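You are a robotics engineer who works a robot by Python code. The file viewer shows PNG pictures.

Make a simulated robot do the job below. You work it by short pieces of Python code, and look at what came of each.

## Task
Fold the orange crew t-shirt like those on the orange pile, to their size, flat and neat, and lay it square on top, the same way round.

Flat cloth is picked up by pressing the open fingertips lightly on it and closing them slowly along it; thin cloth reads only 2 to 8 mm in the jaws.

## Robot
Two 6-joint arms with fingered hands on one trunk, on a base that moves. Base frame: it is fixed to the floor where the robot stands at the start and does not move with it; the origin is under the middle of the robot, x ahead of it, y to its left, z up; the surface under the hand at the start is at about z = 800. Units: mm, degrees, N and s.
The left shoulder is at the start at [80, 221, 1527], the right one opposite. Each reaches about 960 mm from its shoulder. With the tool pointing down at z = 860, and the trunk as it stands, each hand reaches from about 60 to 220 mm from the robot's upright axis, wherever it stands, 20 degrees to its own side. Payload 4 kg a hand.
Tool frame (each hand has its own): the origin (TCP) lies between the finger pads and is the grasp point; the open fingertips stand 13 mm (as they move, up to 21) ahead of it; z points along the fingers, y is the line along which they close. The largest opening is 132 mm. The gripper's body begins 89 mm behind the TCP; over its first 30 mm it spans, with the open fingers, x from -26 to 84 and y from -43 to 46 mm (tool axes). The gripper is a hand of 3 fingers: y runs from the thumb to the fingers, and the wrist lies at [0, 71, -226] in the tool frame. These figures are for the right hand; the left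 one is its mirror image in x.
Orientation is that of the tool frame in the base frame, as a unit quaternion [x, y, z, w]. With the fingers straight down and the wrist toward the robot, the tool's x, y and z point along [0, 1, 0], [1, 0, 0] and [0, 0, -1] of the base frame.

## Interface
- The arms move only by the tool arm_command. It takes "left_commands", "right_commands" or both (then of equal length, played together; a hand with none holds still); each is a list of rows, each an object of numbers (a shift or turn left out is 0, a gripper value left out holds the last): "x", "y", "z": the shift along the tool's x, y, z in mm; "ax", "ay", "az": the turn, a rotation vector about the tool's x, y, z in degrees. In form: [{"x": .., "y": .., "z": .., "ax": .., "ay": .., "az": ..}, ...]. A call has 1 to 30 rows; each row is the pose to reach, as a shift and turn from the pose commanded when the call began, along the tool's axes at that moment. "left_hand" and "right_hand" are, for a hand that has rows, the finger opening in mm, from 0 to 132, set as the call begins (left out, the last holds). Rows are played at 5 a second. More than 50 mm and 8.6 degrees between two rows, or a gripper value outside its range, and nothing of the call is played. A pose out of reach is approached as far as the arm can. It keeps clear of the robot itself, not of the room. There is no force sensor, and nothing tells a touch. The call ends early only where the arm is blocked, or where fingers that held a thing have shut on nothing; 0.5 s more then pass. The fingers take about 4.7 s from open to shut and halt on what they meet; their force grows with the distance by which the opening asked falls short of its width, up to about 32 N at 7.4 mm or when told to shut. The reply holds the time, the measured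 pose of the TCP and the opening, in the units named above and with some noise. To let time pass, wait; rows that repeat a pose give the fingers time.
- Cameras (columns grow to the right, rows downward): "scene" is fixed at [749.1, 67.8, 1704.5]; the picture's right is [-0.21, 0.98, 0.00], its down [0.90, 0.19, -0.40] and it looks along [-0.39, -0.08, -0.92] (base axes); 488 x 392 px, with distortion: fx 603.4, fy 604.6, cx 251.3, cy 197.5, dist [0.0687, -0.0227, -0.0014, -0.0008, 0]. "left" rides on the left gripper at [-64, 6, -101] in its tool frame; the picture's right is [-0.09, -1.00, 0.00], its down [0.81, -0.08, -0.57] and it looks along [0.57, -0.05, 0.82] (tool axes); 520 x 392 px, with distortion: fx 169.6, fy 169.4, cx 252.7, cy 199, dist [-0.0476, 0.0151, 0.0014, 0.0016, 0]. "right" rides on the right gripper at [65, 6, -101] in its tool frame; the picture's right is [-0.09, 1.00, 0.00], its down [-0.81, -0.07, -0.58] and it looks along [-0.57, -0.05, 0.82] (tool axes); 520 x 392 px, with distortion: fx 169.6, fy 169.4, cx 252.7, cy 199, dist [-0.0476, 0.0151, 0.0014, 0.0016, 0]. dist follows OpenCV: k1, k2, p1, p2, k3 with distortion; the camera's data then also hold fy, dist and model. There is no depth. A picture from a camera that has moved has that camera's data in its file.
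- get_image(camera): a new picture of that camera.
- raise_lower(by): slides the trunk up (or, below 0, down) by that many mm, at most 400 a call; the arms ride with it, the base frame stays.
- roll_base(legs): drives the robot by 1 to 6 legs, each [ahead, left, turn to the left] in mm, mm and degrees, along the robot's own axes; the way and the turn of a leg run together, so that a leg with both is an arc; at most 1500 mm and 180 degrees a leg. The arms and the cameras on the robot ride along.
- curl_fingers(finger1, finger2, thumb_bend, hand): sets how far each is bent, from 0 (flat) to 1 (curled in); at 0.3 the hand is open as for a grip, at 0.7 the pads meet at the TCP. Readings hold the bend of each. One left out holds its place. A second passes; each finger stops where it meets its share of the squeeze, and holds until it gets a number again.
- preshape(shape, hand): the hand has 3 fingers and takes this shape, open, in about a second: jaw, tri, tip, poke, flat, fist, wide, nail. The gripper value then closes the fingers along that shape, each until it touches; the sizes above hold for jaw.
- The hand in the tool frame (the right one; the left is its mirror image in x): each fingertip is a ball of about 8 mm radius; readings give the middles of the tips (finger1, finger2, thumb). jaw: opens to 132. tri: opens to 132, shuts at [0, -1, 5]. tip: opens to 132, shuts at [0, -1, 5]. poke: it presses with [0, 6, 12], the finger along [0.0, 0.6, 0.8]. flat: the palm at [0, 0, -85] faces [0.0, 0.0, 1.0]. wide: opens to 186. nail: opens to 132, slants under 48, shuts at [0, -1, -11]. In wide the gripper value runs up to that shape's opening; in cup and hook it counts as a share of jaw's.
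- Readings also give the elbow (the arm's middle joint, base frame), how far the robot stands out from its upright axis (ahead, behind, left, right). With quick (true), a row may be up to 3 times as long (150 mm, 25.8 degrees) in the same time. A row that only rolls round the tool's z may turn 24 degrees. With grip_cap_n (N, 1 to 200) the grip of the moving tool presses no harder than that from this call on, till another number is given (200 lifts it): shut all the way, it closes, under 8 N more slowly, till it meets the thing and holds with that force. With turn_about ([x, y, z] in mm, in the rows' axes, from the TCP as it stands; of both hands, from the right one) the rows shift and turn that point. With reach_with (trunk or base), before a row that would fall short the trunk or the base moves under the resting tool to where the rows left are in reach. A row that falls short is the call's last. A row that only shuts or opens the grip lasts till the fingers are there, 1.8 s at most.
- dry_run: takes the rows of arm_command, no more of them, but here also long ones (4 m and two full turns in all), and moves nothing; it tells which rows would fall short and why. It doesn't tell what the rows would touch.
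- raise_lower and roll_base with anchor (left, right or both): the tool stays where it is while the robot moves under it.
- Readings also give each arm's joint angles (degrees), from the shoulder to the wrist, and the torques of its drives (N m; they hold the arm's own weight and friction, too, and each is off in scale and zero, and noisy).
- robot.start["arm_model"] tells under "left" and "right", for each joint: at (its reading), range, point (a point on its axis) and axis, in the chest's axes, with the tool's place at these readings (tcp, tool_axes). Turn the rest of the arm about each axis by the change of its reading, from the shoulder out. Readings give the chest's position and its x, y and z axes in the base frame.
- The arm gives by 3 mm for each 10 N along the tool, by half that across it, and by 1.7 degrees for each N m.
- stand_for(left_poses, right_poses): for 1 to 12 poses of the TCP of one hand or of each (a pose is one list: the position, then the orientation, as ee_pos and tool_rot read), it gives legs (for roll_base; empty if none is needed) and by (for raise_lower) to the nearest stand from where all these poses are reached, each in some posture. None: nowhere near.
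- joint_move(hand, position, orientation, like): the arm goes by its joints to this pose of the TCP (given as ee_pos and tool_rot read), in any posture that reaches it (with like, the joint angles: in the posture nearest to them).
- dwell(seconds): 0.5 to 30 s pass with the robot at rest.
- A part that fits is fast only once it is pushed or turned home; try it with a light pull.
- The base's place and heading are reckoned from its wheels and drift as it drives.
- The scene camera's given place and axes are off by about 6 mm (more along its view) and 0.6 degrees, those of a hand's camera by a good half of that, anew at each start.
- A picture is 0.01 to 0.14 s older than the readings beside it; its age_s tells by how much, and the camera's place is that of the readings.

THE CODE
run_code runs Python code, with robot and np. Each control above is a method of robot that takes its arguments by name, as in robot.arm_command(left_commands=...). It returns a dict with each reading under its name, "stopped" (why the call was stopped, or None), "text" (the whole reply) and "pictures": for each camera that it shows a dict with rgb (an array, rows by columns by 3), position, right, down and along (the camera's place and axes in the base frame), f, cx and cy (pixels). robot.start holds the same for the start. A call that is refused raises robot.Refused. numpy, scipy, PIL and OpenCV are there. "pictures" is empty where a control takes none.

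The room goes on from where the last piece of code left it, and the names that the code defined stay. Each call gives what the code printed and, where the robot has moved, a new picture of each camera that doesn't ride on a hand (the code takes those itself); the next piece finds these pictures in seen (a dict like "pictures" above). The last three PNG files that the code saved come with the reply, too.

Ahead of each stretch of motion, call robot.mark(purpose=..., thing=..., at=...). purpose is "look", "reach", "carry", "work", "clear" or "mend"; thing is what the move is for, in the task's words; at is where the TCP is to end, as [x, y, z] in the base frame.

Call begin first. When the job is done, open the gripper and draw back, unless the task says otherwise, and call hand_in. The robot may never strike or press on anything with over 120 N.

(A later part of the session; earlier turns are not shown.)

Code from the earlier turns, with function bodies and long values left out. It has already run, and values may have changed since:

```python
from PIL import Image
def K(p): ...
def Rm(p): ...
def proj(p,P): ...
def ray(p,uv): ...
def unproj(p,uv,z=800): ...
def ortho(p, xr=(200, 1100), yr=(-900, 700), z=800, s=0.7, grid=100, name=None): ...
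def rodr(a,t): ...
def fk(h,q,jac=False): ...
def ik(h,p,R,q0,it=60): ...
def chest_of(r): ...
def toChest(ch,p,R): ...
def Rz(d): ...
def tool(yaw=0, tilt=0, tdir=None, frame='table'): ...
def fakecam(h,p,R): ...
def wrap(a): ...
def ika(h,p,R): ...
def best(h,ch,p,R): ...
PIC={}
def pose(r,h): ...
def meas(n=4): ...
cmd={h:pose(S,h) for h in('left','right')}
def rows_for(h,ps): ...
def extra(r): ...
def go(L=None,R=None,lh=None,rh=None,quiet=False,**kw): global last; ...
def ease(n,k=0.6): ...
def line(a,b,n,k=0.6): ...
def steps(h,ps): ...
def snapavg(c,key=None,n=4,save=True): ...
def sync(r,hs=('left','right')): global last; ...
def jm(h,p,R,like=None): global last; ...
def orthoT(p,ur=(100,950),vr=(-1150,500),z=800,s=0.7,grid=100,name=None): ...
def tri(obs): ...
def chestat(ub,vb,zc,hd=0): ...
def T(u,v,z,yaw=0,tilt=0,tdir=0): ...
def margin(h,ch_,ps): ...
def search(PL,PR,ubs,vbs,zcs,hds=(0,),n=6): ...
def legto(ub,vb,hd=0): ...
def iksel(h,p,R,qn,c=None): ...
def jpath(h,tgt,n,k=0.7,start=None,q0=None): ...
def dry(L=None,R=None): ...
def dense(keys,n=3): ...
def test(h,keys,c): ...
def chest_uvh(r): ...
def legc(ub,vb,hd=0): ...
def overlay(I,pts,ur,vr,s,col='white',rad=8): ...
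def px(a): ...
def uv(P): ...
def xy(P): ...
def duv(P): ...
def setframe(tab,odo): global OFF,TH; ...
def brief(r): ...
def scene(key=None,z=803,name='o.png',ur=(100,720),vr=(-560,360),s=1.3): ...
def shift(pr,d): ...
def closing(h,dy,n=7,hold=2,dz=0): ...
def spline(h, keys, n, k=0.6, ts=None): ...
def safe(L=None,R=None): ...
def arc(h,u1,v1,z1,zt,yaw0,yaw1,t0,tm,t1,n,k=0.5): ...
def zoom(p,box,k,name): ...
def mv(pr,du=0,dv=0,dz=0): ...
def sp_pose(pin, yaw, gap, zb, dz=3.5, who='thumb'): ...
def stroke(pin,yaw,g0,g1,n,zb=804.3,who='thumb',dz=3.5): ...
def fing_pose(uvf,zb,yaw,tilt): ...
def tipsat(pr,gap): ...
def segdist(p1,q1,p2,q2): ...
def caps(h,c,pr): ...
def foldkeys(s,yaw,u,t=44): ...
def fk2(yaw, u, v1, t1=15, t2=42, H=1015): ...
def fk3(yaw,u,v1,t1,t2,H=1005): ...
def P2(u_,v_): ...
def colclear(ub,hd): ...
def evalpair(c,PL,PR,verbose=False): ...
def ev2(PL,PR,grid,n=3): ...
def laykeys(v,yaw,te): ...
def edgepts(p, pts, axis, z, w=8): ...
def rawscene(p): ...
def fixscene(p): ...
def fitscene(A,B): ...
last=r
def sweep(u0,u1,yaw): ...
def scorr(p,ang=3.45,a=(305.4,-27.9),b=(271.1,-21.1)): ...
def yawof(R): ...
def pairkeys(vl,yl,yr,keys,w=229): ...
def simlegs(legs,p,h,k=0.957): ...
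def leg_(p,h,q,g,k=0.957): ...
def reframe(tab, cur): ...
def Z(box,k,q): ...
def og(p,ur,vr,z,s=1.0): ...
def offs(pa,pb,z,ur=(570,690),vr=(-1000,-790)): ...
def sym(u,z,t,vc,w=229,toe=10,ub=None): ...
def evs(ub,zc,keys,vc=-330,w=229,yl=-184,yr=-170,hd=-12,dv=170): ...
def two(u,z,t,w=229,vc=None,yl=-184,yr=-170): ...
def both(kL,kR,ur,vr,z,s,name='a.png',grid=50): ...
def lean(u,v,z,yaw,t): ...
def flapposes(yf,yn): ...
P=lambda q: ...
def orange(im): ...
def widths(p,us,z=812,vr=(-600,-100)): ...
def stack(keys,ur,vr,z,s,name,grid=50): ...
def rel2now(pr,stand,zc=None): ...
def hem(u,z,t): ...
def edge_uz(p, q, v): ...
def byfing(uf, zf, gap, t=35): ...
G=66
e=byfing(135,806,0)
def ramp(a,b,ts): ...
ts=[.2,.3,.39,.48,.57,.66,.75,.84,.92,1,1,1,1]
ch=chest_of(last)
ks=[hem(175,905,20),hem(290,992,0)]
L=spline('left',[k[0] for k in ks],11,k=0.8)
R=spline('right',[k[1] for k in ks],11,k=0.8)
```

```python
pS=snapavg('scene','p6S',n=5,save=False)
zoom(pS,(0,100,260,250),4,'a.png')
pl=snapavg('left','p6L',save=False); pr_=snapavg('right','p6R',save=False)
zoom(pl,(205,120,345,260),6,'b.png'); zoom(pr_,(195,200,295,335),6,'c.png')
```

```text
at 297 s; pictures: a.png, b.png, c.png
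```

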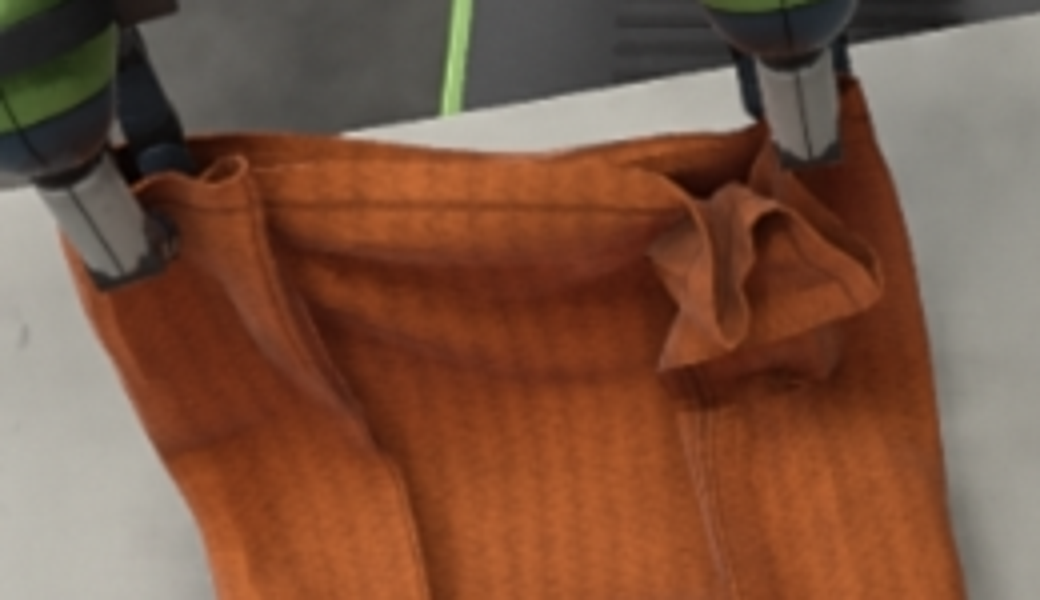

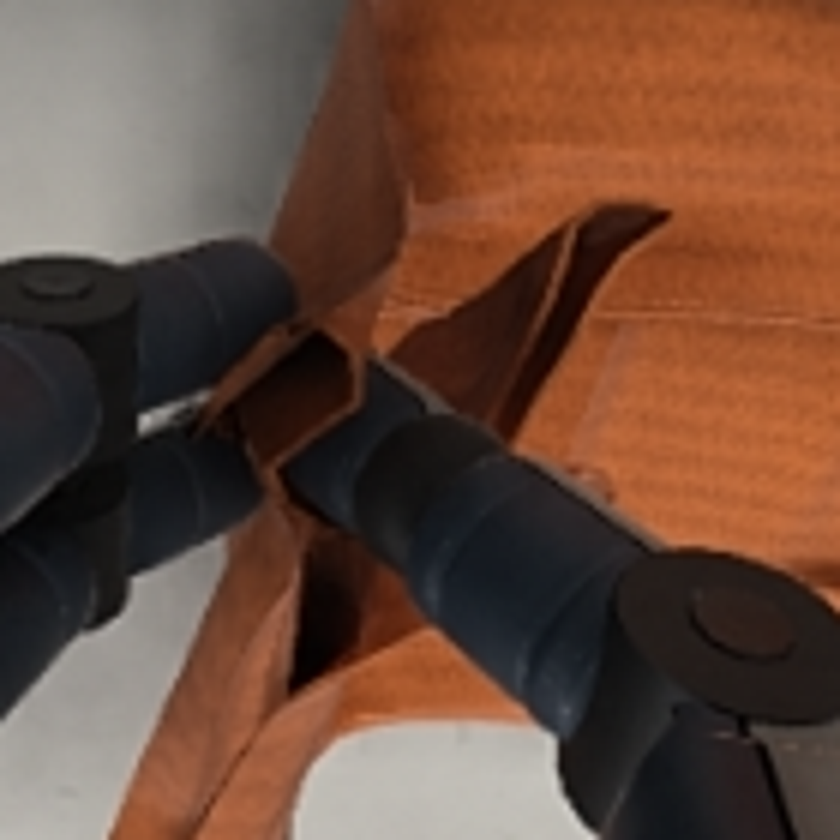

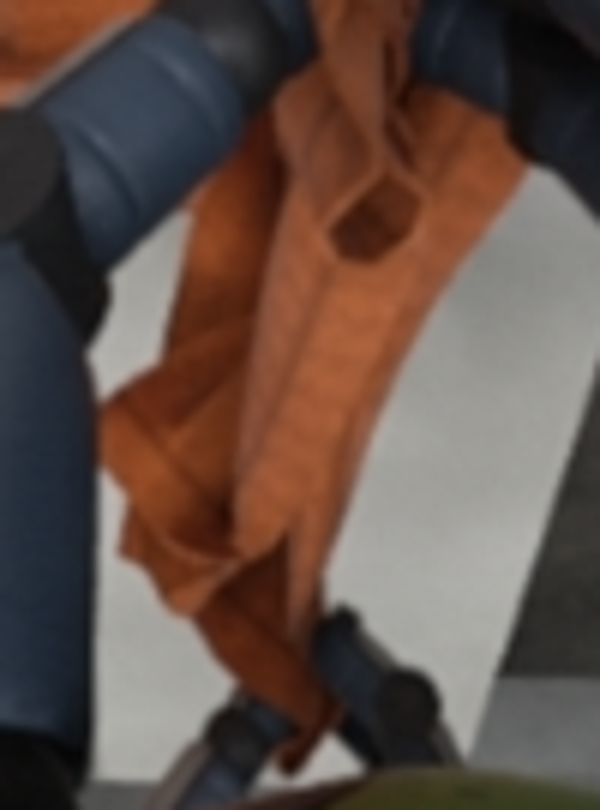

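```python
p0_,h0_=chest_uvh(last)
legs=[leg_(p0_,h0_,(113,p0_[1]-8),h0_)]; print(legs)
robot.mark(purpose='work',thing='orange t-shirt, hem half folded up to the shoulders',at=list(map(float,mv(cmd['left'],362,-8,0)[0])))
r=robot.roll_base(legs=legs); sync(r); ch=chest_of(last); brief(r); extra(r)
pl=snapavg('left','q1L',n=3); pr_=snapavg('right','q1R',n=3)
```

```text
[[357.0, 62.2, 0.0]]
t 300.8 stopped None chest [ 123.2 -214.7 1384.9] -10.303590261160013
  left uvz [ 663.3 -217.9  992.3] err [0. 0. 0.] 0.0deg gap 0.0 tips [[-12.0, 5.9, 6.3], [11.8, 7.3, 5.7], [0.3, -4.1, 4.6]] q [-20.3, 13.1, 0.0, 116.9, -19.8, -94.0, -156.3] tq [-0.59, 12.05, 0.73, 6.77, -0.23, 0.64, 0.1]
  right uvz [ 665.6 -435.9  992.9] err [0. 0. 0.] 0.0deg gap 0.0 tips [[11.6, 6.8, 5.4], [-12.4, 5.6, 6.0], [0.1, -8.1, 4.7]] q [-10.0, 16.5, 0.0, 112.0, 6.5, -89.0, 172.1] tq [0.4, 14.0, -1.92, 7.13, -0.42, 0.15, 0.04]
at 301 s; pictures: scene, left.png, right.png
```

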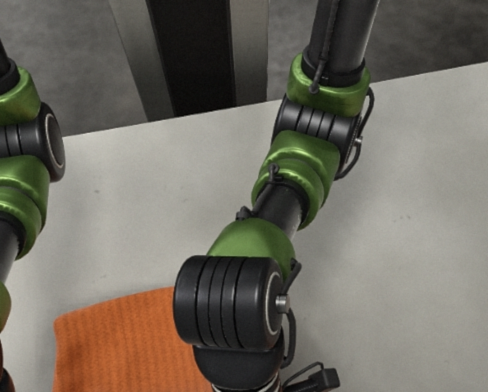

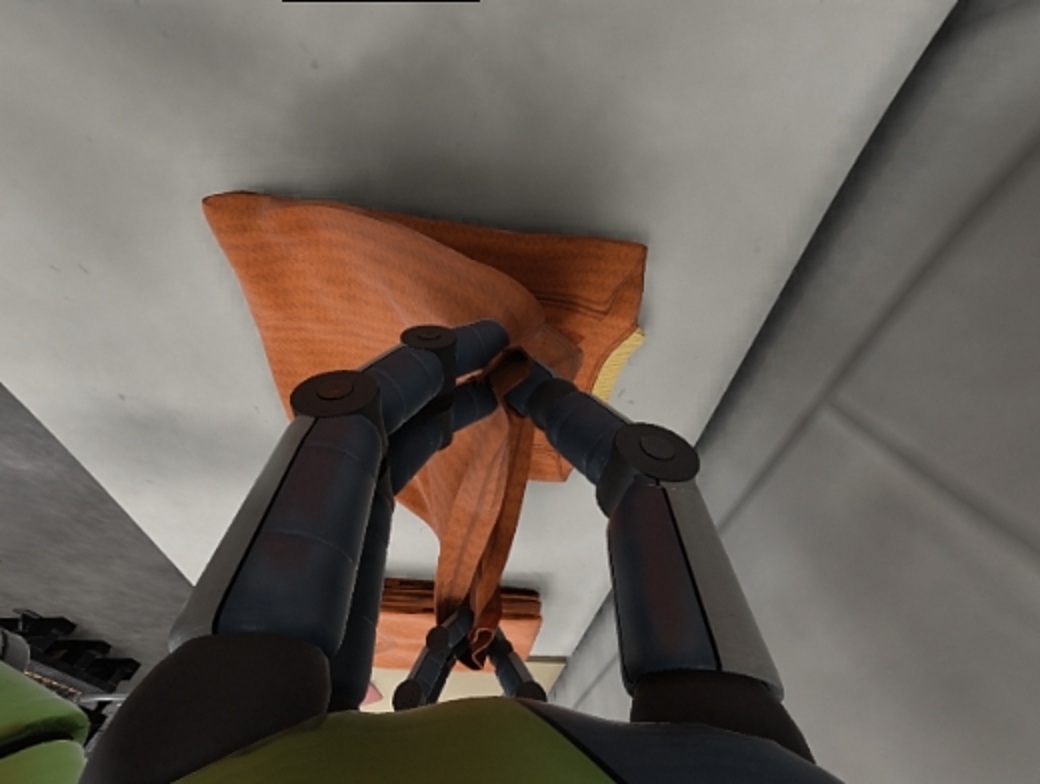

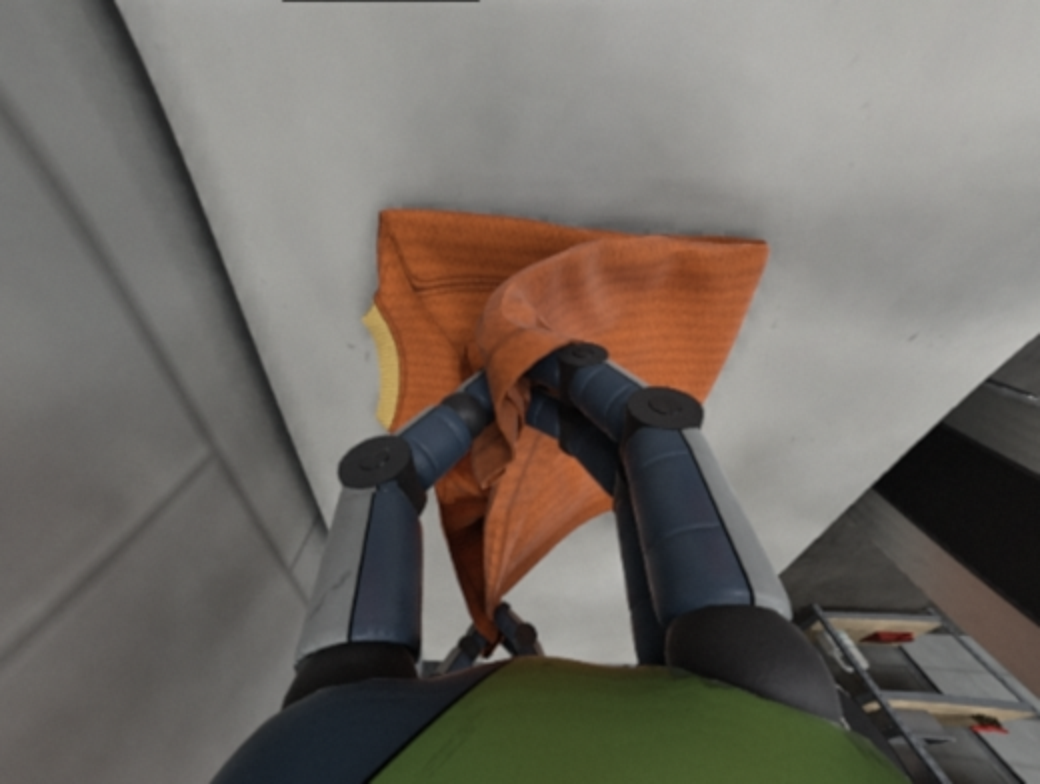

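```python
pL,pR=PIC['q1L'],PIC['q1R']
both('q1L','q1R',(400,920),(-560,-100),812,1.15)
I=Image.new('RGB',(1040,900))
I.paste(Image.fromarray(pL['rgb'][110:335,215:345]).resize((520,900),Image.BICUBIC),(0,0))
I.paste(Image.fromarray(pR['rgb'][110:335,170:300]).resize((520,900),Image.BICUBIC),(520,0)); I.save('b.png')
print(uv(edgepts(pL,[(930,38),(850,160),(760,325)],1,800,w=2)),uv(edgepts(pR,[(140,50),(200,200),(270,385)],1,800,w=2)))
print(uv(edgepts(pL,[(40,425),(120,510),(180,575)],1,800,w=4)),uv(edgepts(pR,[(1020,353),(820,535)],1,800,w=4)))
for nm,p,q in(('L shoulder',pL,(646,246)),('L tip',pL,(645,331)),('L fold',pL,(204,200)),('R sh',pR,(382,211)),('R tip',pR,(363,319)),('R fold',pR,(767,242))):
    print(nm,uv(unproj(p,px([q]),810))[0],uv(unproj(p,px([q]),820))[0])
```

```text
[[ 906.5  -61.   800. ]
 [ 904.9 -119.1  800. ]
 [ 907.3 -246.9  800. ]] [[ 904.2 -541.7  800. ]
 [ 904.  -462.1  800. ]
 [ 902.3 -291.9  800. ]]
[[ 149.8 -451.6  800. ]
 [ 153.9 -610.9  800. ]
 [ 157.4 -794.5  800. ]] [[ 159.4 -388.9  800. ]
 [ 152.4  -75.   800. ]]
L shoulder [ 771.9 -192.4  810. ] [ 767.8 -191.   820. ]
L tip [ 795.2 -262.1  810. ] [ 790.3 -258.3  820. ]
L fold [ 436.  -194.9  810. ] [ 443.8 -193.5  820. ]
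R sh [ 760.5 -464.3  810. ] [ 757.3 -465.5  820. ]
R tip [ 787.7 -376.8  810. ] [ 783.5 -381.2  820. ]
R fold [ 462.5 -467.4  810. ] [ 469.8 -468.6  820. ]
at 301 s; pictures: a.png, b.png
```

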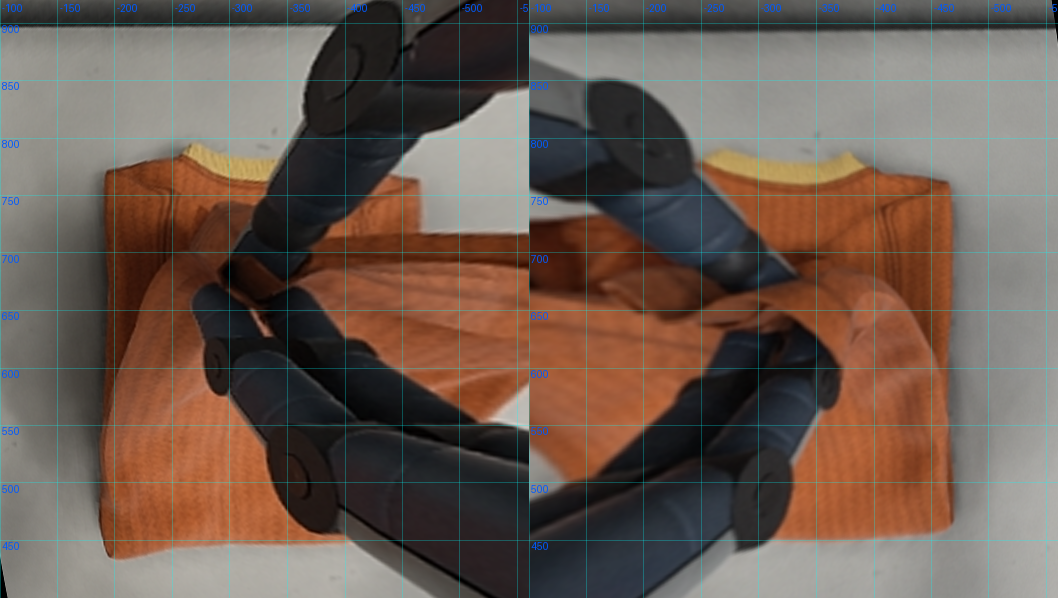

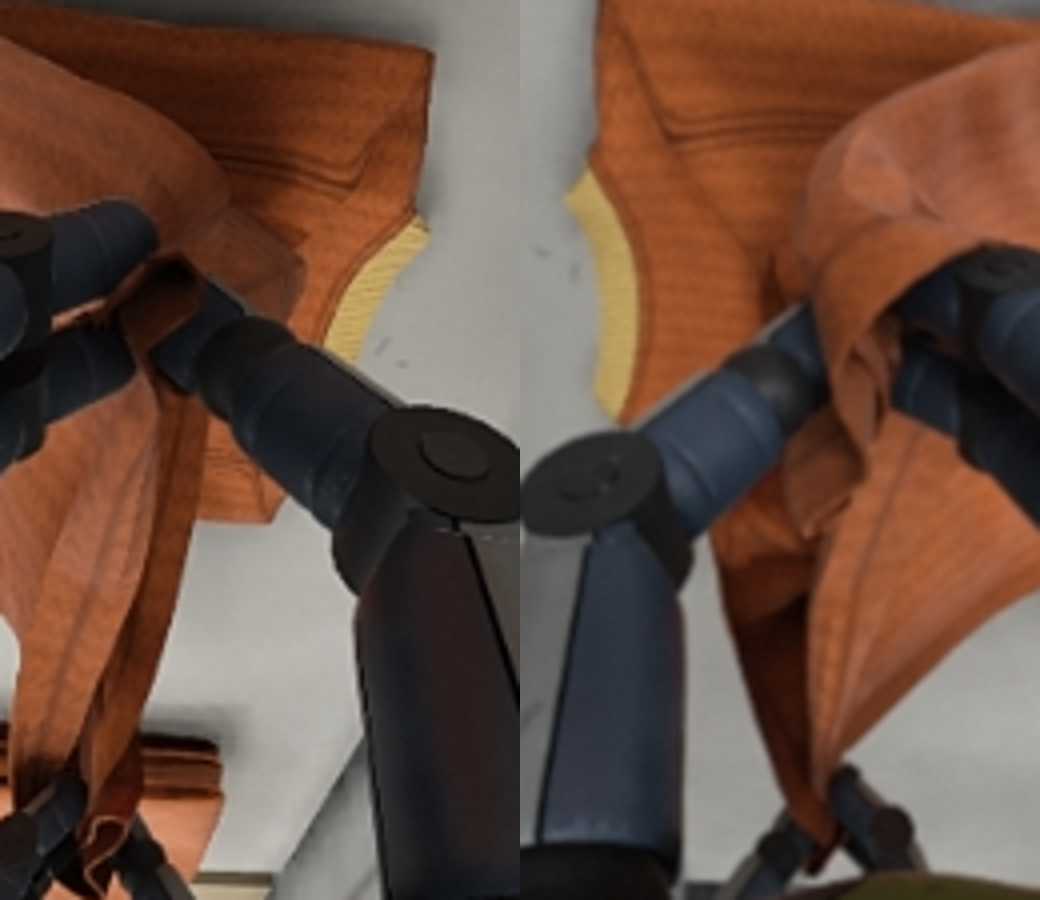

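```python
for qa in((215+302/4,110+265/4),(215+295/4,110+315/4)):
  for qb in((170+(712-520)/4,110+535/4),(170+(730-520)/4,110+615/4),(170+(750-520)/4,110+480/4)):
    print(tri([(pL,qa),(pR,qb)]))
zoom(pR,(205,215,265,330),8,'a.png'); zoom(pL,(255,145,325,215),10,'b.png')
print(uv(pL['position']),uv(pR['position']))
```

```text
(array([ 716.7, -251.6,  889.4]), [np.float64(2.3), np.float64(2.3)])
(array([ 705.9, -236.5,  920.3]), [np.float64(3.6), np.float64(3.6)])
(array([ 712.3, -262.3,  867.8]), [np.float64(12.9), np.float64(12.9)])
(array([ 714.9, -264.7,  900.3]), [np.float64(2.9), np.float64(2.9)])
(array([ 704.8, -248.4,  928.3]), [np.float64(4.0), np.float64(4.0)])
(array([ 710.6, -276. ,  881. ]), [np.float64(12.9), np.float64(12.9)])
[ 657.  -153.  1092.8] [ 670.9 -499.9 1092.6]
at 301 s; pictures: a.png, b.png
```

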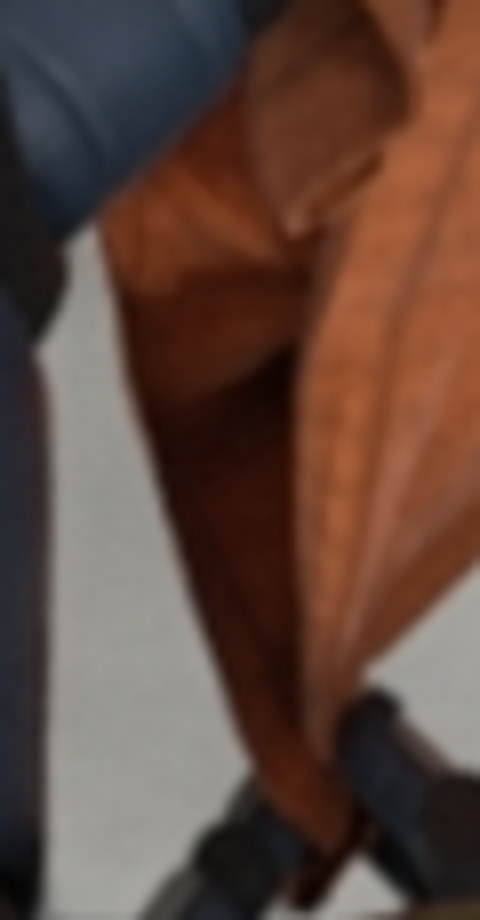

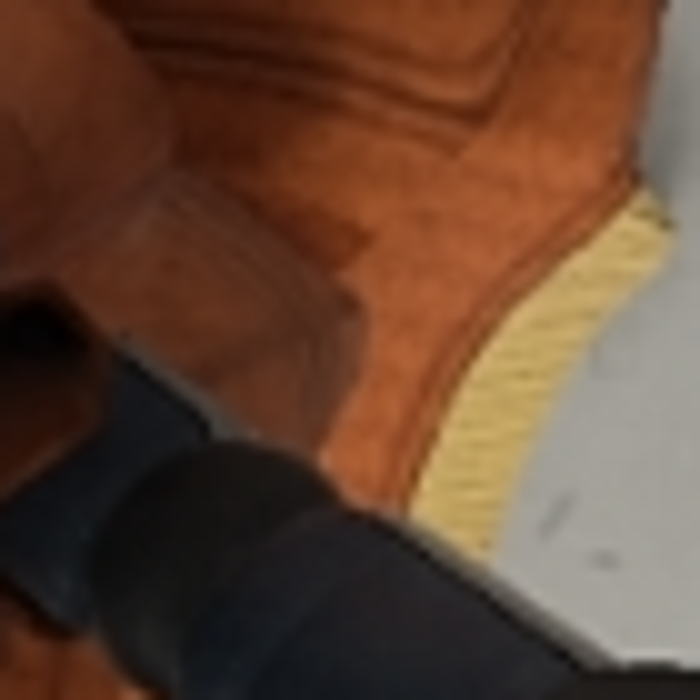

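```python
def hp(u,vl,z,t,w=213,du=-3): return T(u,vl,z,-180,t,0),T(u+du,vl-w,z,-166,t,0)
ks=[hp(716,-244,940,-6,217),hp(739,-236,885,-11,215),hp(745,-222,837,-15,212)]
L=spline('left',[k[0] for k in ks],13,k=0.7); R=spline('right',[k[1] for k in ks],13,k=0.7)
print(evalpair(ch,L,R))
if safe(L,R):
    robot.mark(purpose='work',thing='orange t-shirt, hem laid on the shoulders',at=list(map(float,L[-1][0])))
    r=go(L,R)
    pl=snapavg('left','q2L'); pr_=snapavg('right','q2R')
```

```text
(0.8, 100, 213, 84, 83)
dry True [(19.7, 1.6), (20.0, 1.7)] 
t 304.7 stopped None chest [ 124.7 -214.8 1384.9] -10.303590261160013
  left uvz [ 745.4 -222.1  836.8] err [ 0.4 -0.1 -0.2] 0.2deg gap 0.0 tips [[-12.0, 5.9, 6.3], [11.8, 7.3, 5.7], [0.3, -4.1, 4.6]] q [-12.8, 24.8, 0.0, 73.9, -9.9, -75.3, -156.4] tq [-0.43, 16.18, 0.31, 7.97, -0.13, 0.28, 0.11]
  right uvz [ 742.6 -434.1  836.6] err [ 0.6 -0.1 -0.4] 0.3deg gap 0.0 tips [[11.6, 6.8, 5.4], [-12.4, 5.6, 6.0], [0.1, -8.1, 4.7]] q [-9.9, 31.3, 0.0, 63.4, 9.3, -70.6, 165.6] tq [0.38, 18.77, -1.71, 7.94, -0.33, -0.21, 0.07]
["left joints allow a turn about the tool's z of: [10.0, -100.0]", "right joints allow a turn about the tool's z of: [0.0, -70.0]"]
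at 305 s; pictures: scene, left.png, right.png
```

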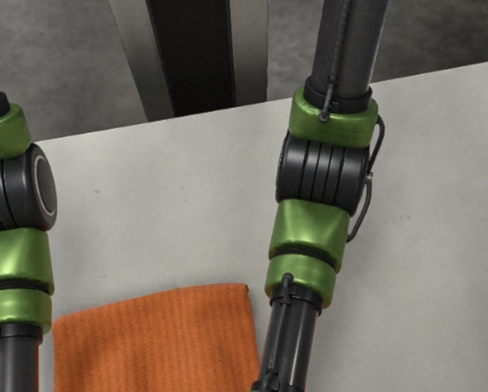

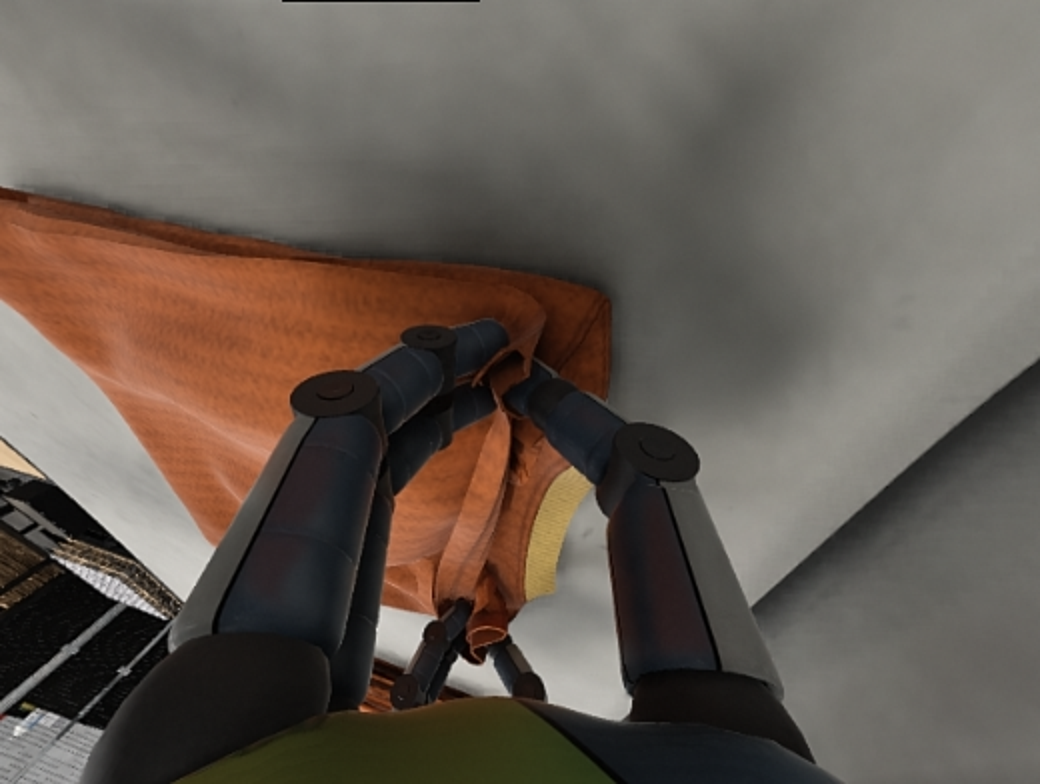

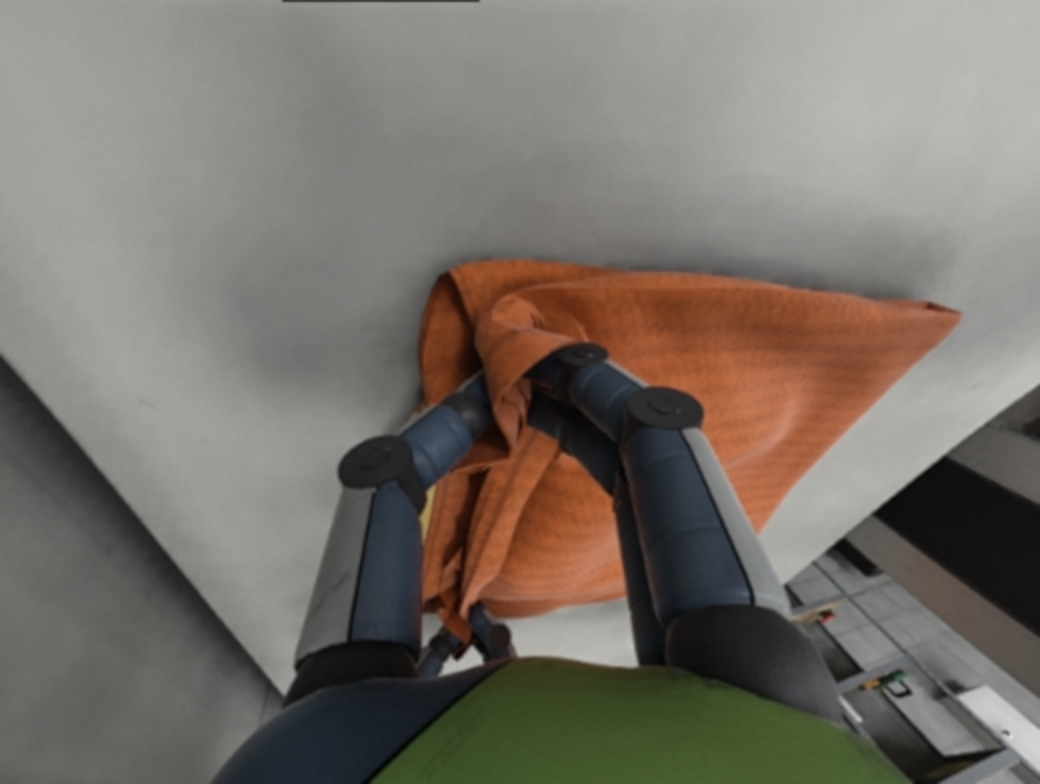

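```python
a=hp(740,-222,848,-13,212); b=hp(715,-226,885,-6,205); c_=hp(668,-236,895,0,180)
L=[cmd['left']]+spline('left',[a[0],b[0],c_[0]],8,k=0.7); R=[cmd['right']]+spline('right',[a[1],b[1],c_[1]],8,k=0.7)
print(evalpair(ch,L,R))
if safe(L,R):
    robot.mark(purpose='work',thing='orange t-shirt, let go of the hem and press the sleeve ridges flat',at=list(map(float,L[-1][0])))
    r=go(L,R,lh=70,rh=70)
    pl=snapavg('left','q3L'); pr_=snapavg('right','q3R'); both('q3L','q3R',(420,830),(-540,-120),825,1.25)
```

```text
(4.0, 68, 183, 84, 83)
dry True [(16.9, 2.6), (16.9, 2.7)] 
t 307.7 stopped None chest [ 123.  -214.7 1384.9] -10.303590261160013
  left uvz [ 667.4 -235.3  895.5] err [-0.6  0.7  0.5] 0.1deg gap 70.7 tips [[-12.0, 43.2, 5.7], [11.8, 43.1, 5.7], [-0.8, -43.4, 4.2]] q [-21.8, 8.4, 0.0, 105.3, -20.4, -78.9, -150.2] tq [-0.31, 11.39, -0.12, 8.1, -0.2, 0.43, 0.11]
  right uvz [ 665.2 -416.4  895.3] err [ 0.2 -0.4  0.3] 0.2deg gap 70.3 tips [[12.8, 43.1, 6.6], [-11.5, 43.1, 4.8], [0.4, -43.9, 3.9]] q [-12.1, 10.4, 0.0, 102.7, 8.0, -73.6, 168.2] tq [-0.13, 12.56, -1.72, 8.14, -0.39, 0.06, 0.04]
["left joints allow a turn about the tool's z of: [20.0, -70.0]", "right joints allow a turn about the tool's z of: [0.0, -90.0]"]
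at 308 s; pictures: scene, left.png, right.png, a.png
```

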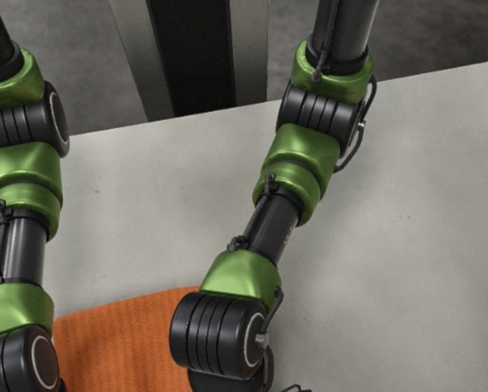

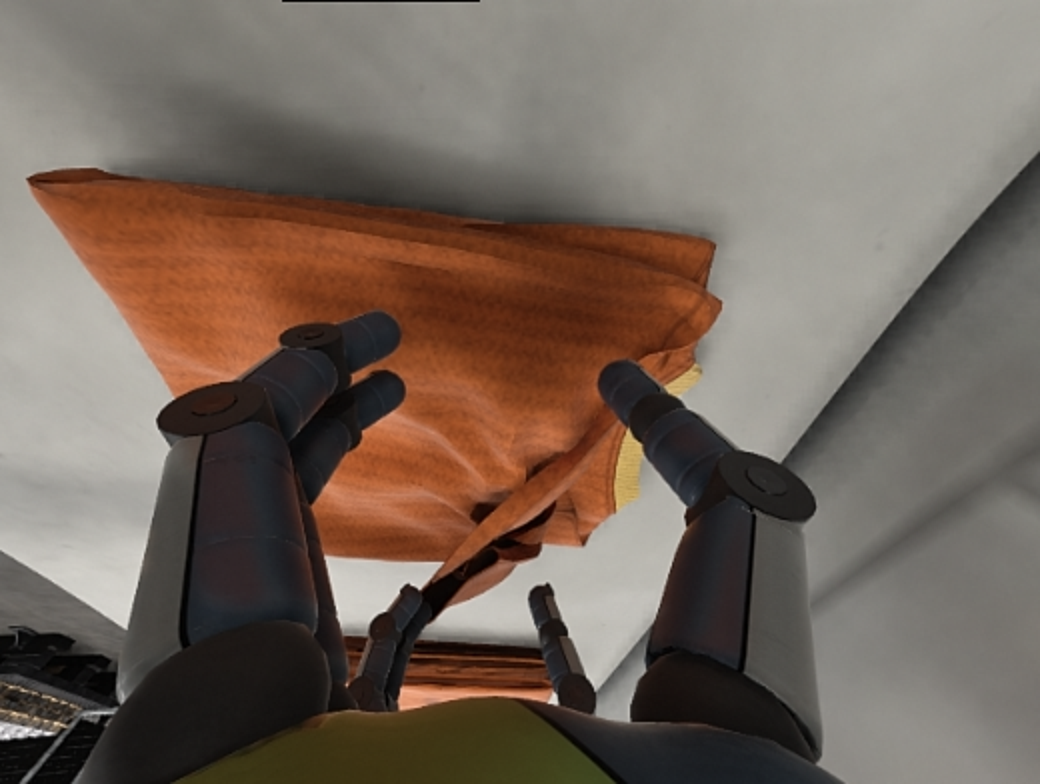

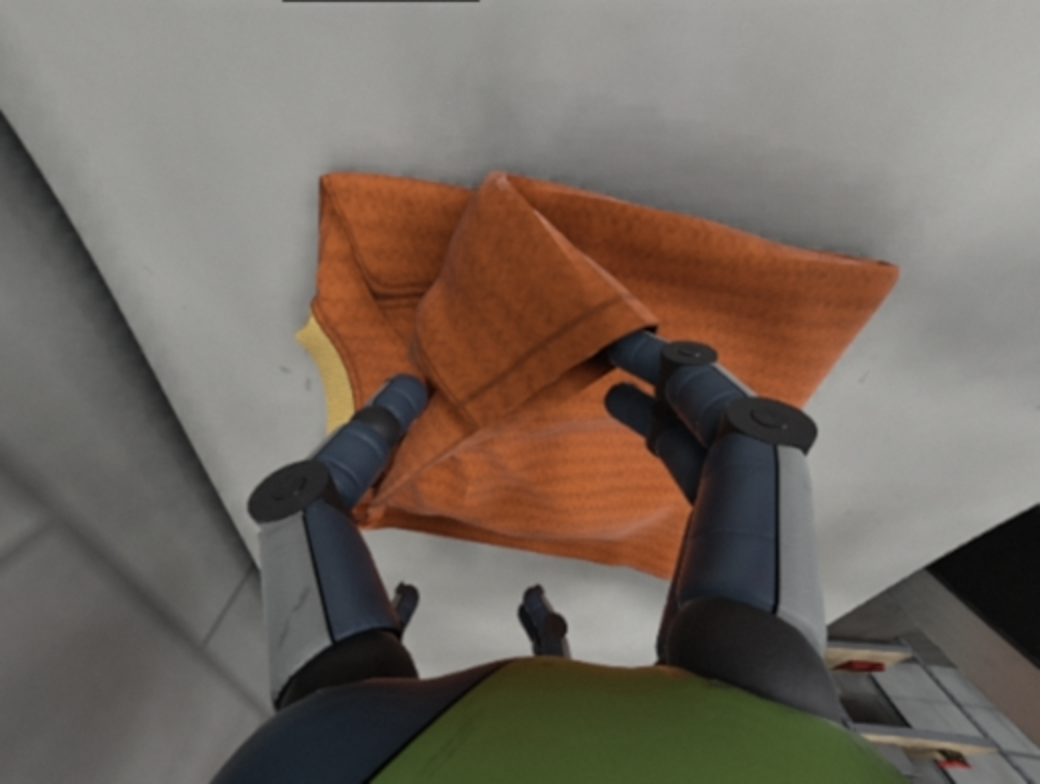

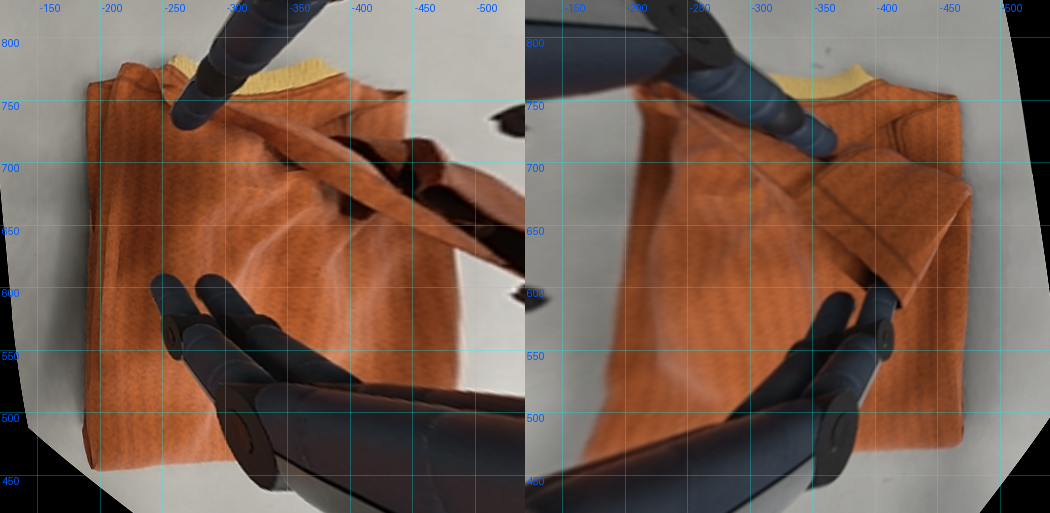

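```python
pL_=T(655,-268,827,-180,0,0)
L=spline('left',[T(658,-264,868,-180,0,0),pL_],7,k=0.8); L=L+[L[-1]]*8
R=spline('right',[T(712,-426,888,-165,0,0),T(762,-432,858,-165,0,0),T(790,-434,840,-165,0,0),T(803,-434,838,-165,0,0)],15,k=0.7)
print(evalpair(ch,L,R))
if safe(L,R):
    robot.mark(purpose='mend',thing='orange t-shirt, right hem corner laid forward again',at=list(map(float,R[-1][0])))
    r=go(L,R,rh=44)
    pl=snapavg('left','q4L'); pr_=snapavg('right','q4R')
```

```text
(4.3, 50, 174, 52, 76)
dry True [(14.8, 0.0), (14.6, 0.2)] 
t 311.4 stopped None chest [ 123.5 -214.7 1384.9] -10.303590261160013
  left uvz [ 655.3 -268.   829.2] err [0.3 0.  2.2] 0.3deg gap 69.9 tips [[-12.0, 43.2, 5.7], [11.9, 43.5, 4.9], [-0.8, -43.4, 4.2]] q [-26.3, 7.5, 0.0, 95.1, -23.9, -70.4, -141.7] tq [-0.55, 9.55, 0.35, 5.93, -0.01, 0.31, 0.14]
  right uvz [ 803.  -434.   837.8] err [-0.   0.  -0.2] 0.2deg gap 42.9 tips [[12.1, 30.3, 5.0], [-12.0, 29.8, 4.9], [0.1, -31.5, 3.3]] q [-9.7, 31.8, 0.0, 61.1, 12.0, -54.5, 160.9] tq [0.19, 19.3, -1.79, 8.39, -0.37, 0.1, 0.05]
["left joints allow a turn about the tool's z of: [20.0, -80.0]", "right joints allow a turn about the tool's z of: [0.0, -70.0]"]
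at 311 s; pictures: scene, left.png, right.png
```

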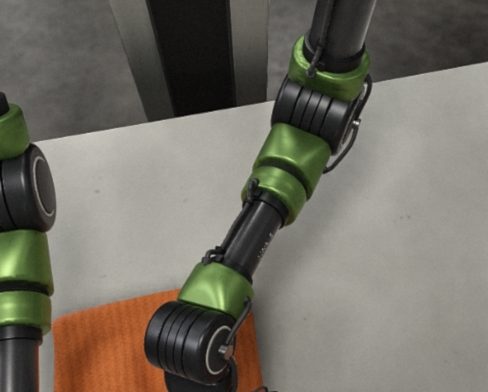

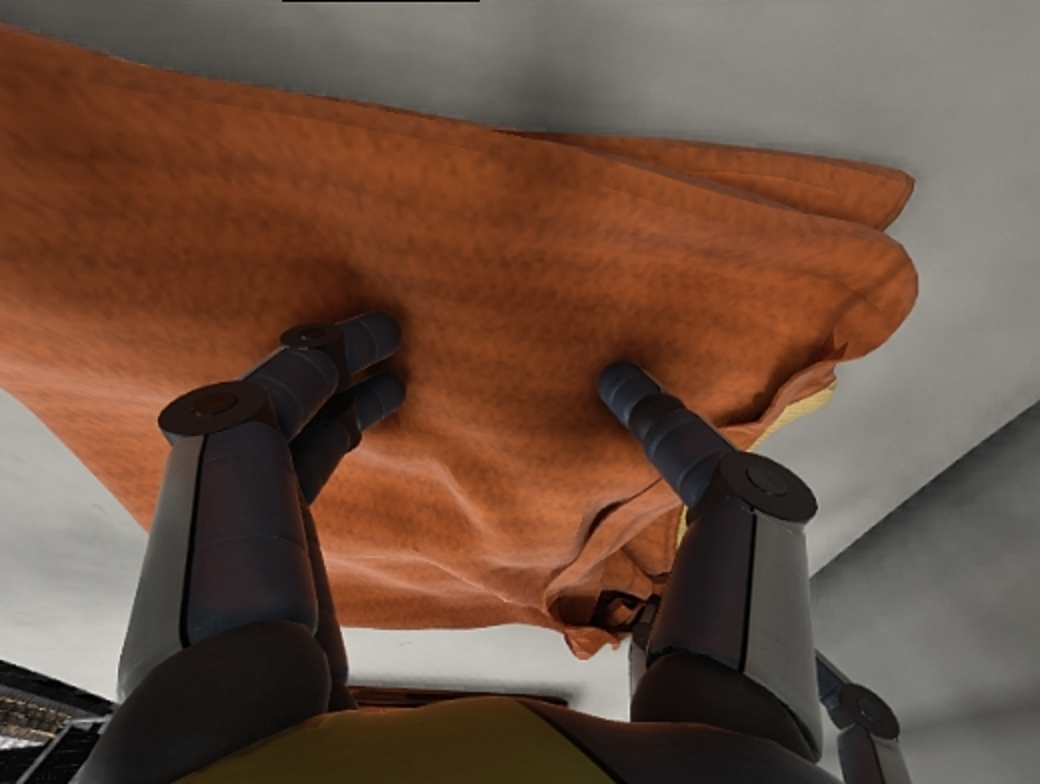

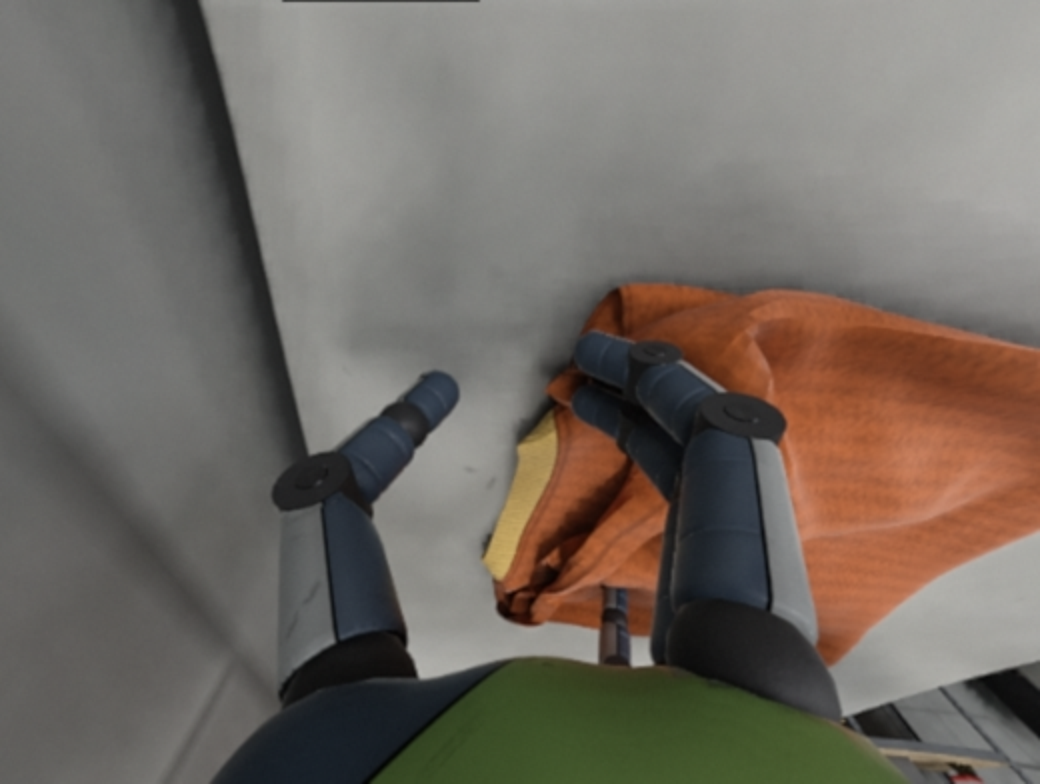

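```python
pL,pR=PIC['q4L'],PIC['q4R']
zoom(pL,(250,255,350,345),9,'a.png'); zoom(pR,(255,130,420,320),5,'b.png')
print(uv(pL['position']),uv(pR['position']))
for q in((585,659),(548,605),(600,600),(640,600)):
    d=duv(ray(pL,px([q]))[0]); o=uv(pL['position'])
    print(q,[(o+d*(v-o[1])/d[1]).round().tolist() for v in(-400,-430,-460)])
```

```text
[ 649.8 -202.4  930. ] [ 813.2 -496.8  938.3]
(585, 659) [[708.0, -400.0, 869.0], [717.0, -430.0, 860.0], [725.0, -460.0, 851.0]]
(548, 605) [[692.0, -400.0, 844.0], [698.0, -430.0, 831.0], [704.0, -460.0, 818.0]]
(600, 600) [[722.0, -400.0, 841.0], [733.0, -430.0, 827.0], [744.0, -460.0, 813.0]]
(640, 600) [[746.0, -400.0, 840.0], [760.0, -430.0, 826.0], [775.0, -460.0, 812.0]]
at 311 s; pictures: a.png, b.png
```

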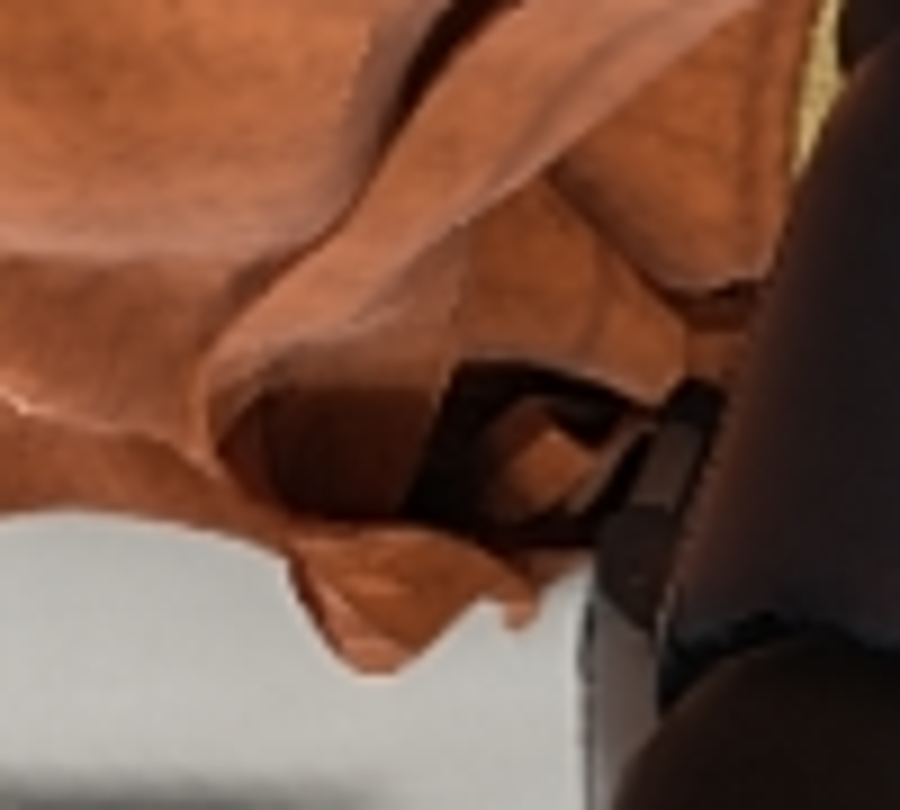

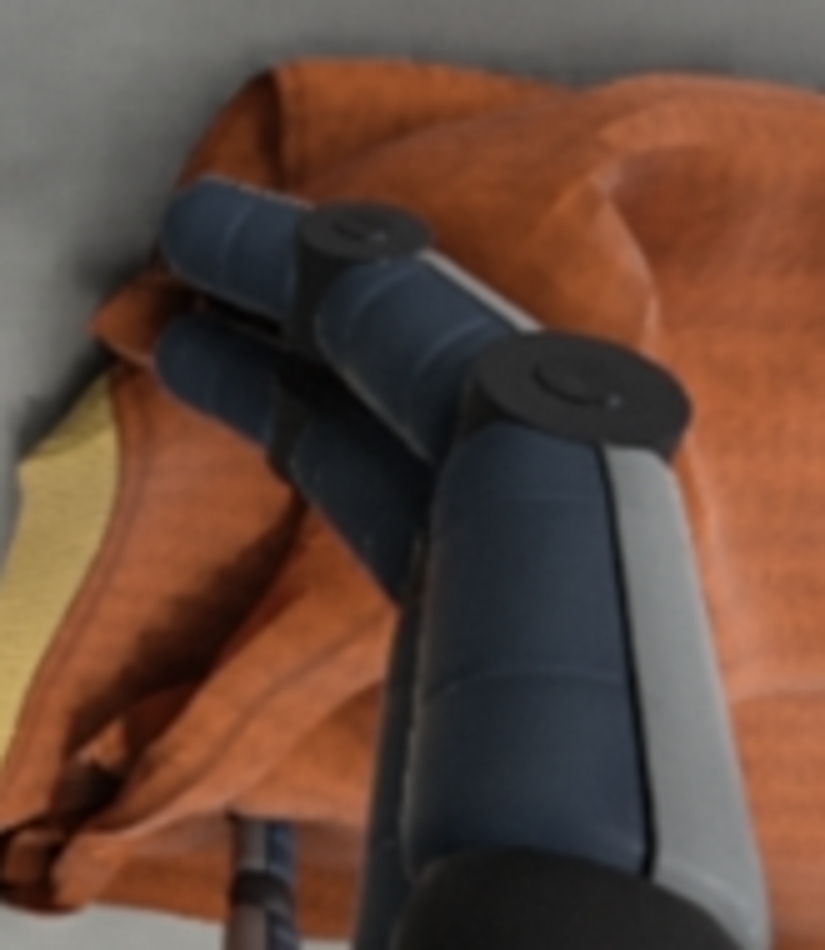

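```python
R=spline('right',[T(808,-434,880,-165,0,0),T(775,-434,925,-165,0,0),T(715,-434,930,-165,0,0)],9,k=0.7)
if safe(None,R):
    robot.mark(purpose='mend',thing='orange t-shirt, right hem corner',at=list(map(float,R[-1][0])))
    r=go(None,R)
    pl=snapavg('left','q5L'); pr_=snapavg('right','q5R'); zoom(pl,(250,255,350,345),9,'a.png')
```

```text
dry True [(25.5, 0.0)] 
t 313.9 stopped None chest [ 123.3 -214.7 1384.9] -10.303590261160013
  left uvz [ 655.5 -268.   829.3] err [0.5 0.  2.3] 0.3deg gap 70.3 tips [[-12.0, 43.2, 5.7], [11.9, 43.5, 4.9], [0.9, -44.5, 5.3]] q [-26.3, 7.6, 0.0, 95.0, -23.9, -70.3, -141.7] tq [-0.92, 9.33, 0.35, 6.16, 0.02, 0.19, 0.12]
  right uvz [ 715.6 -434.1  930. ] err [ 0.6 -0.1  0. ] 0.1deg gap 42.9 tips [[12.1, 30.3, 5.0], [-12.0, 29.8, 4.9], [0.1, -31.5, 3.3]] q [-9.6, 19.4, 0.0, 96.1, 10.1, -76.7, 165.5] tq [0.37, 16.04, -1.74, 7.56, -0.39, -0.07, 0.08]
["right joints allow a turn about the tool's z of: [0.0, -80.0]"]
at 314 s; pictures: scene, left.png, right.png, a.png
```

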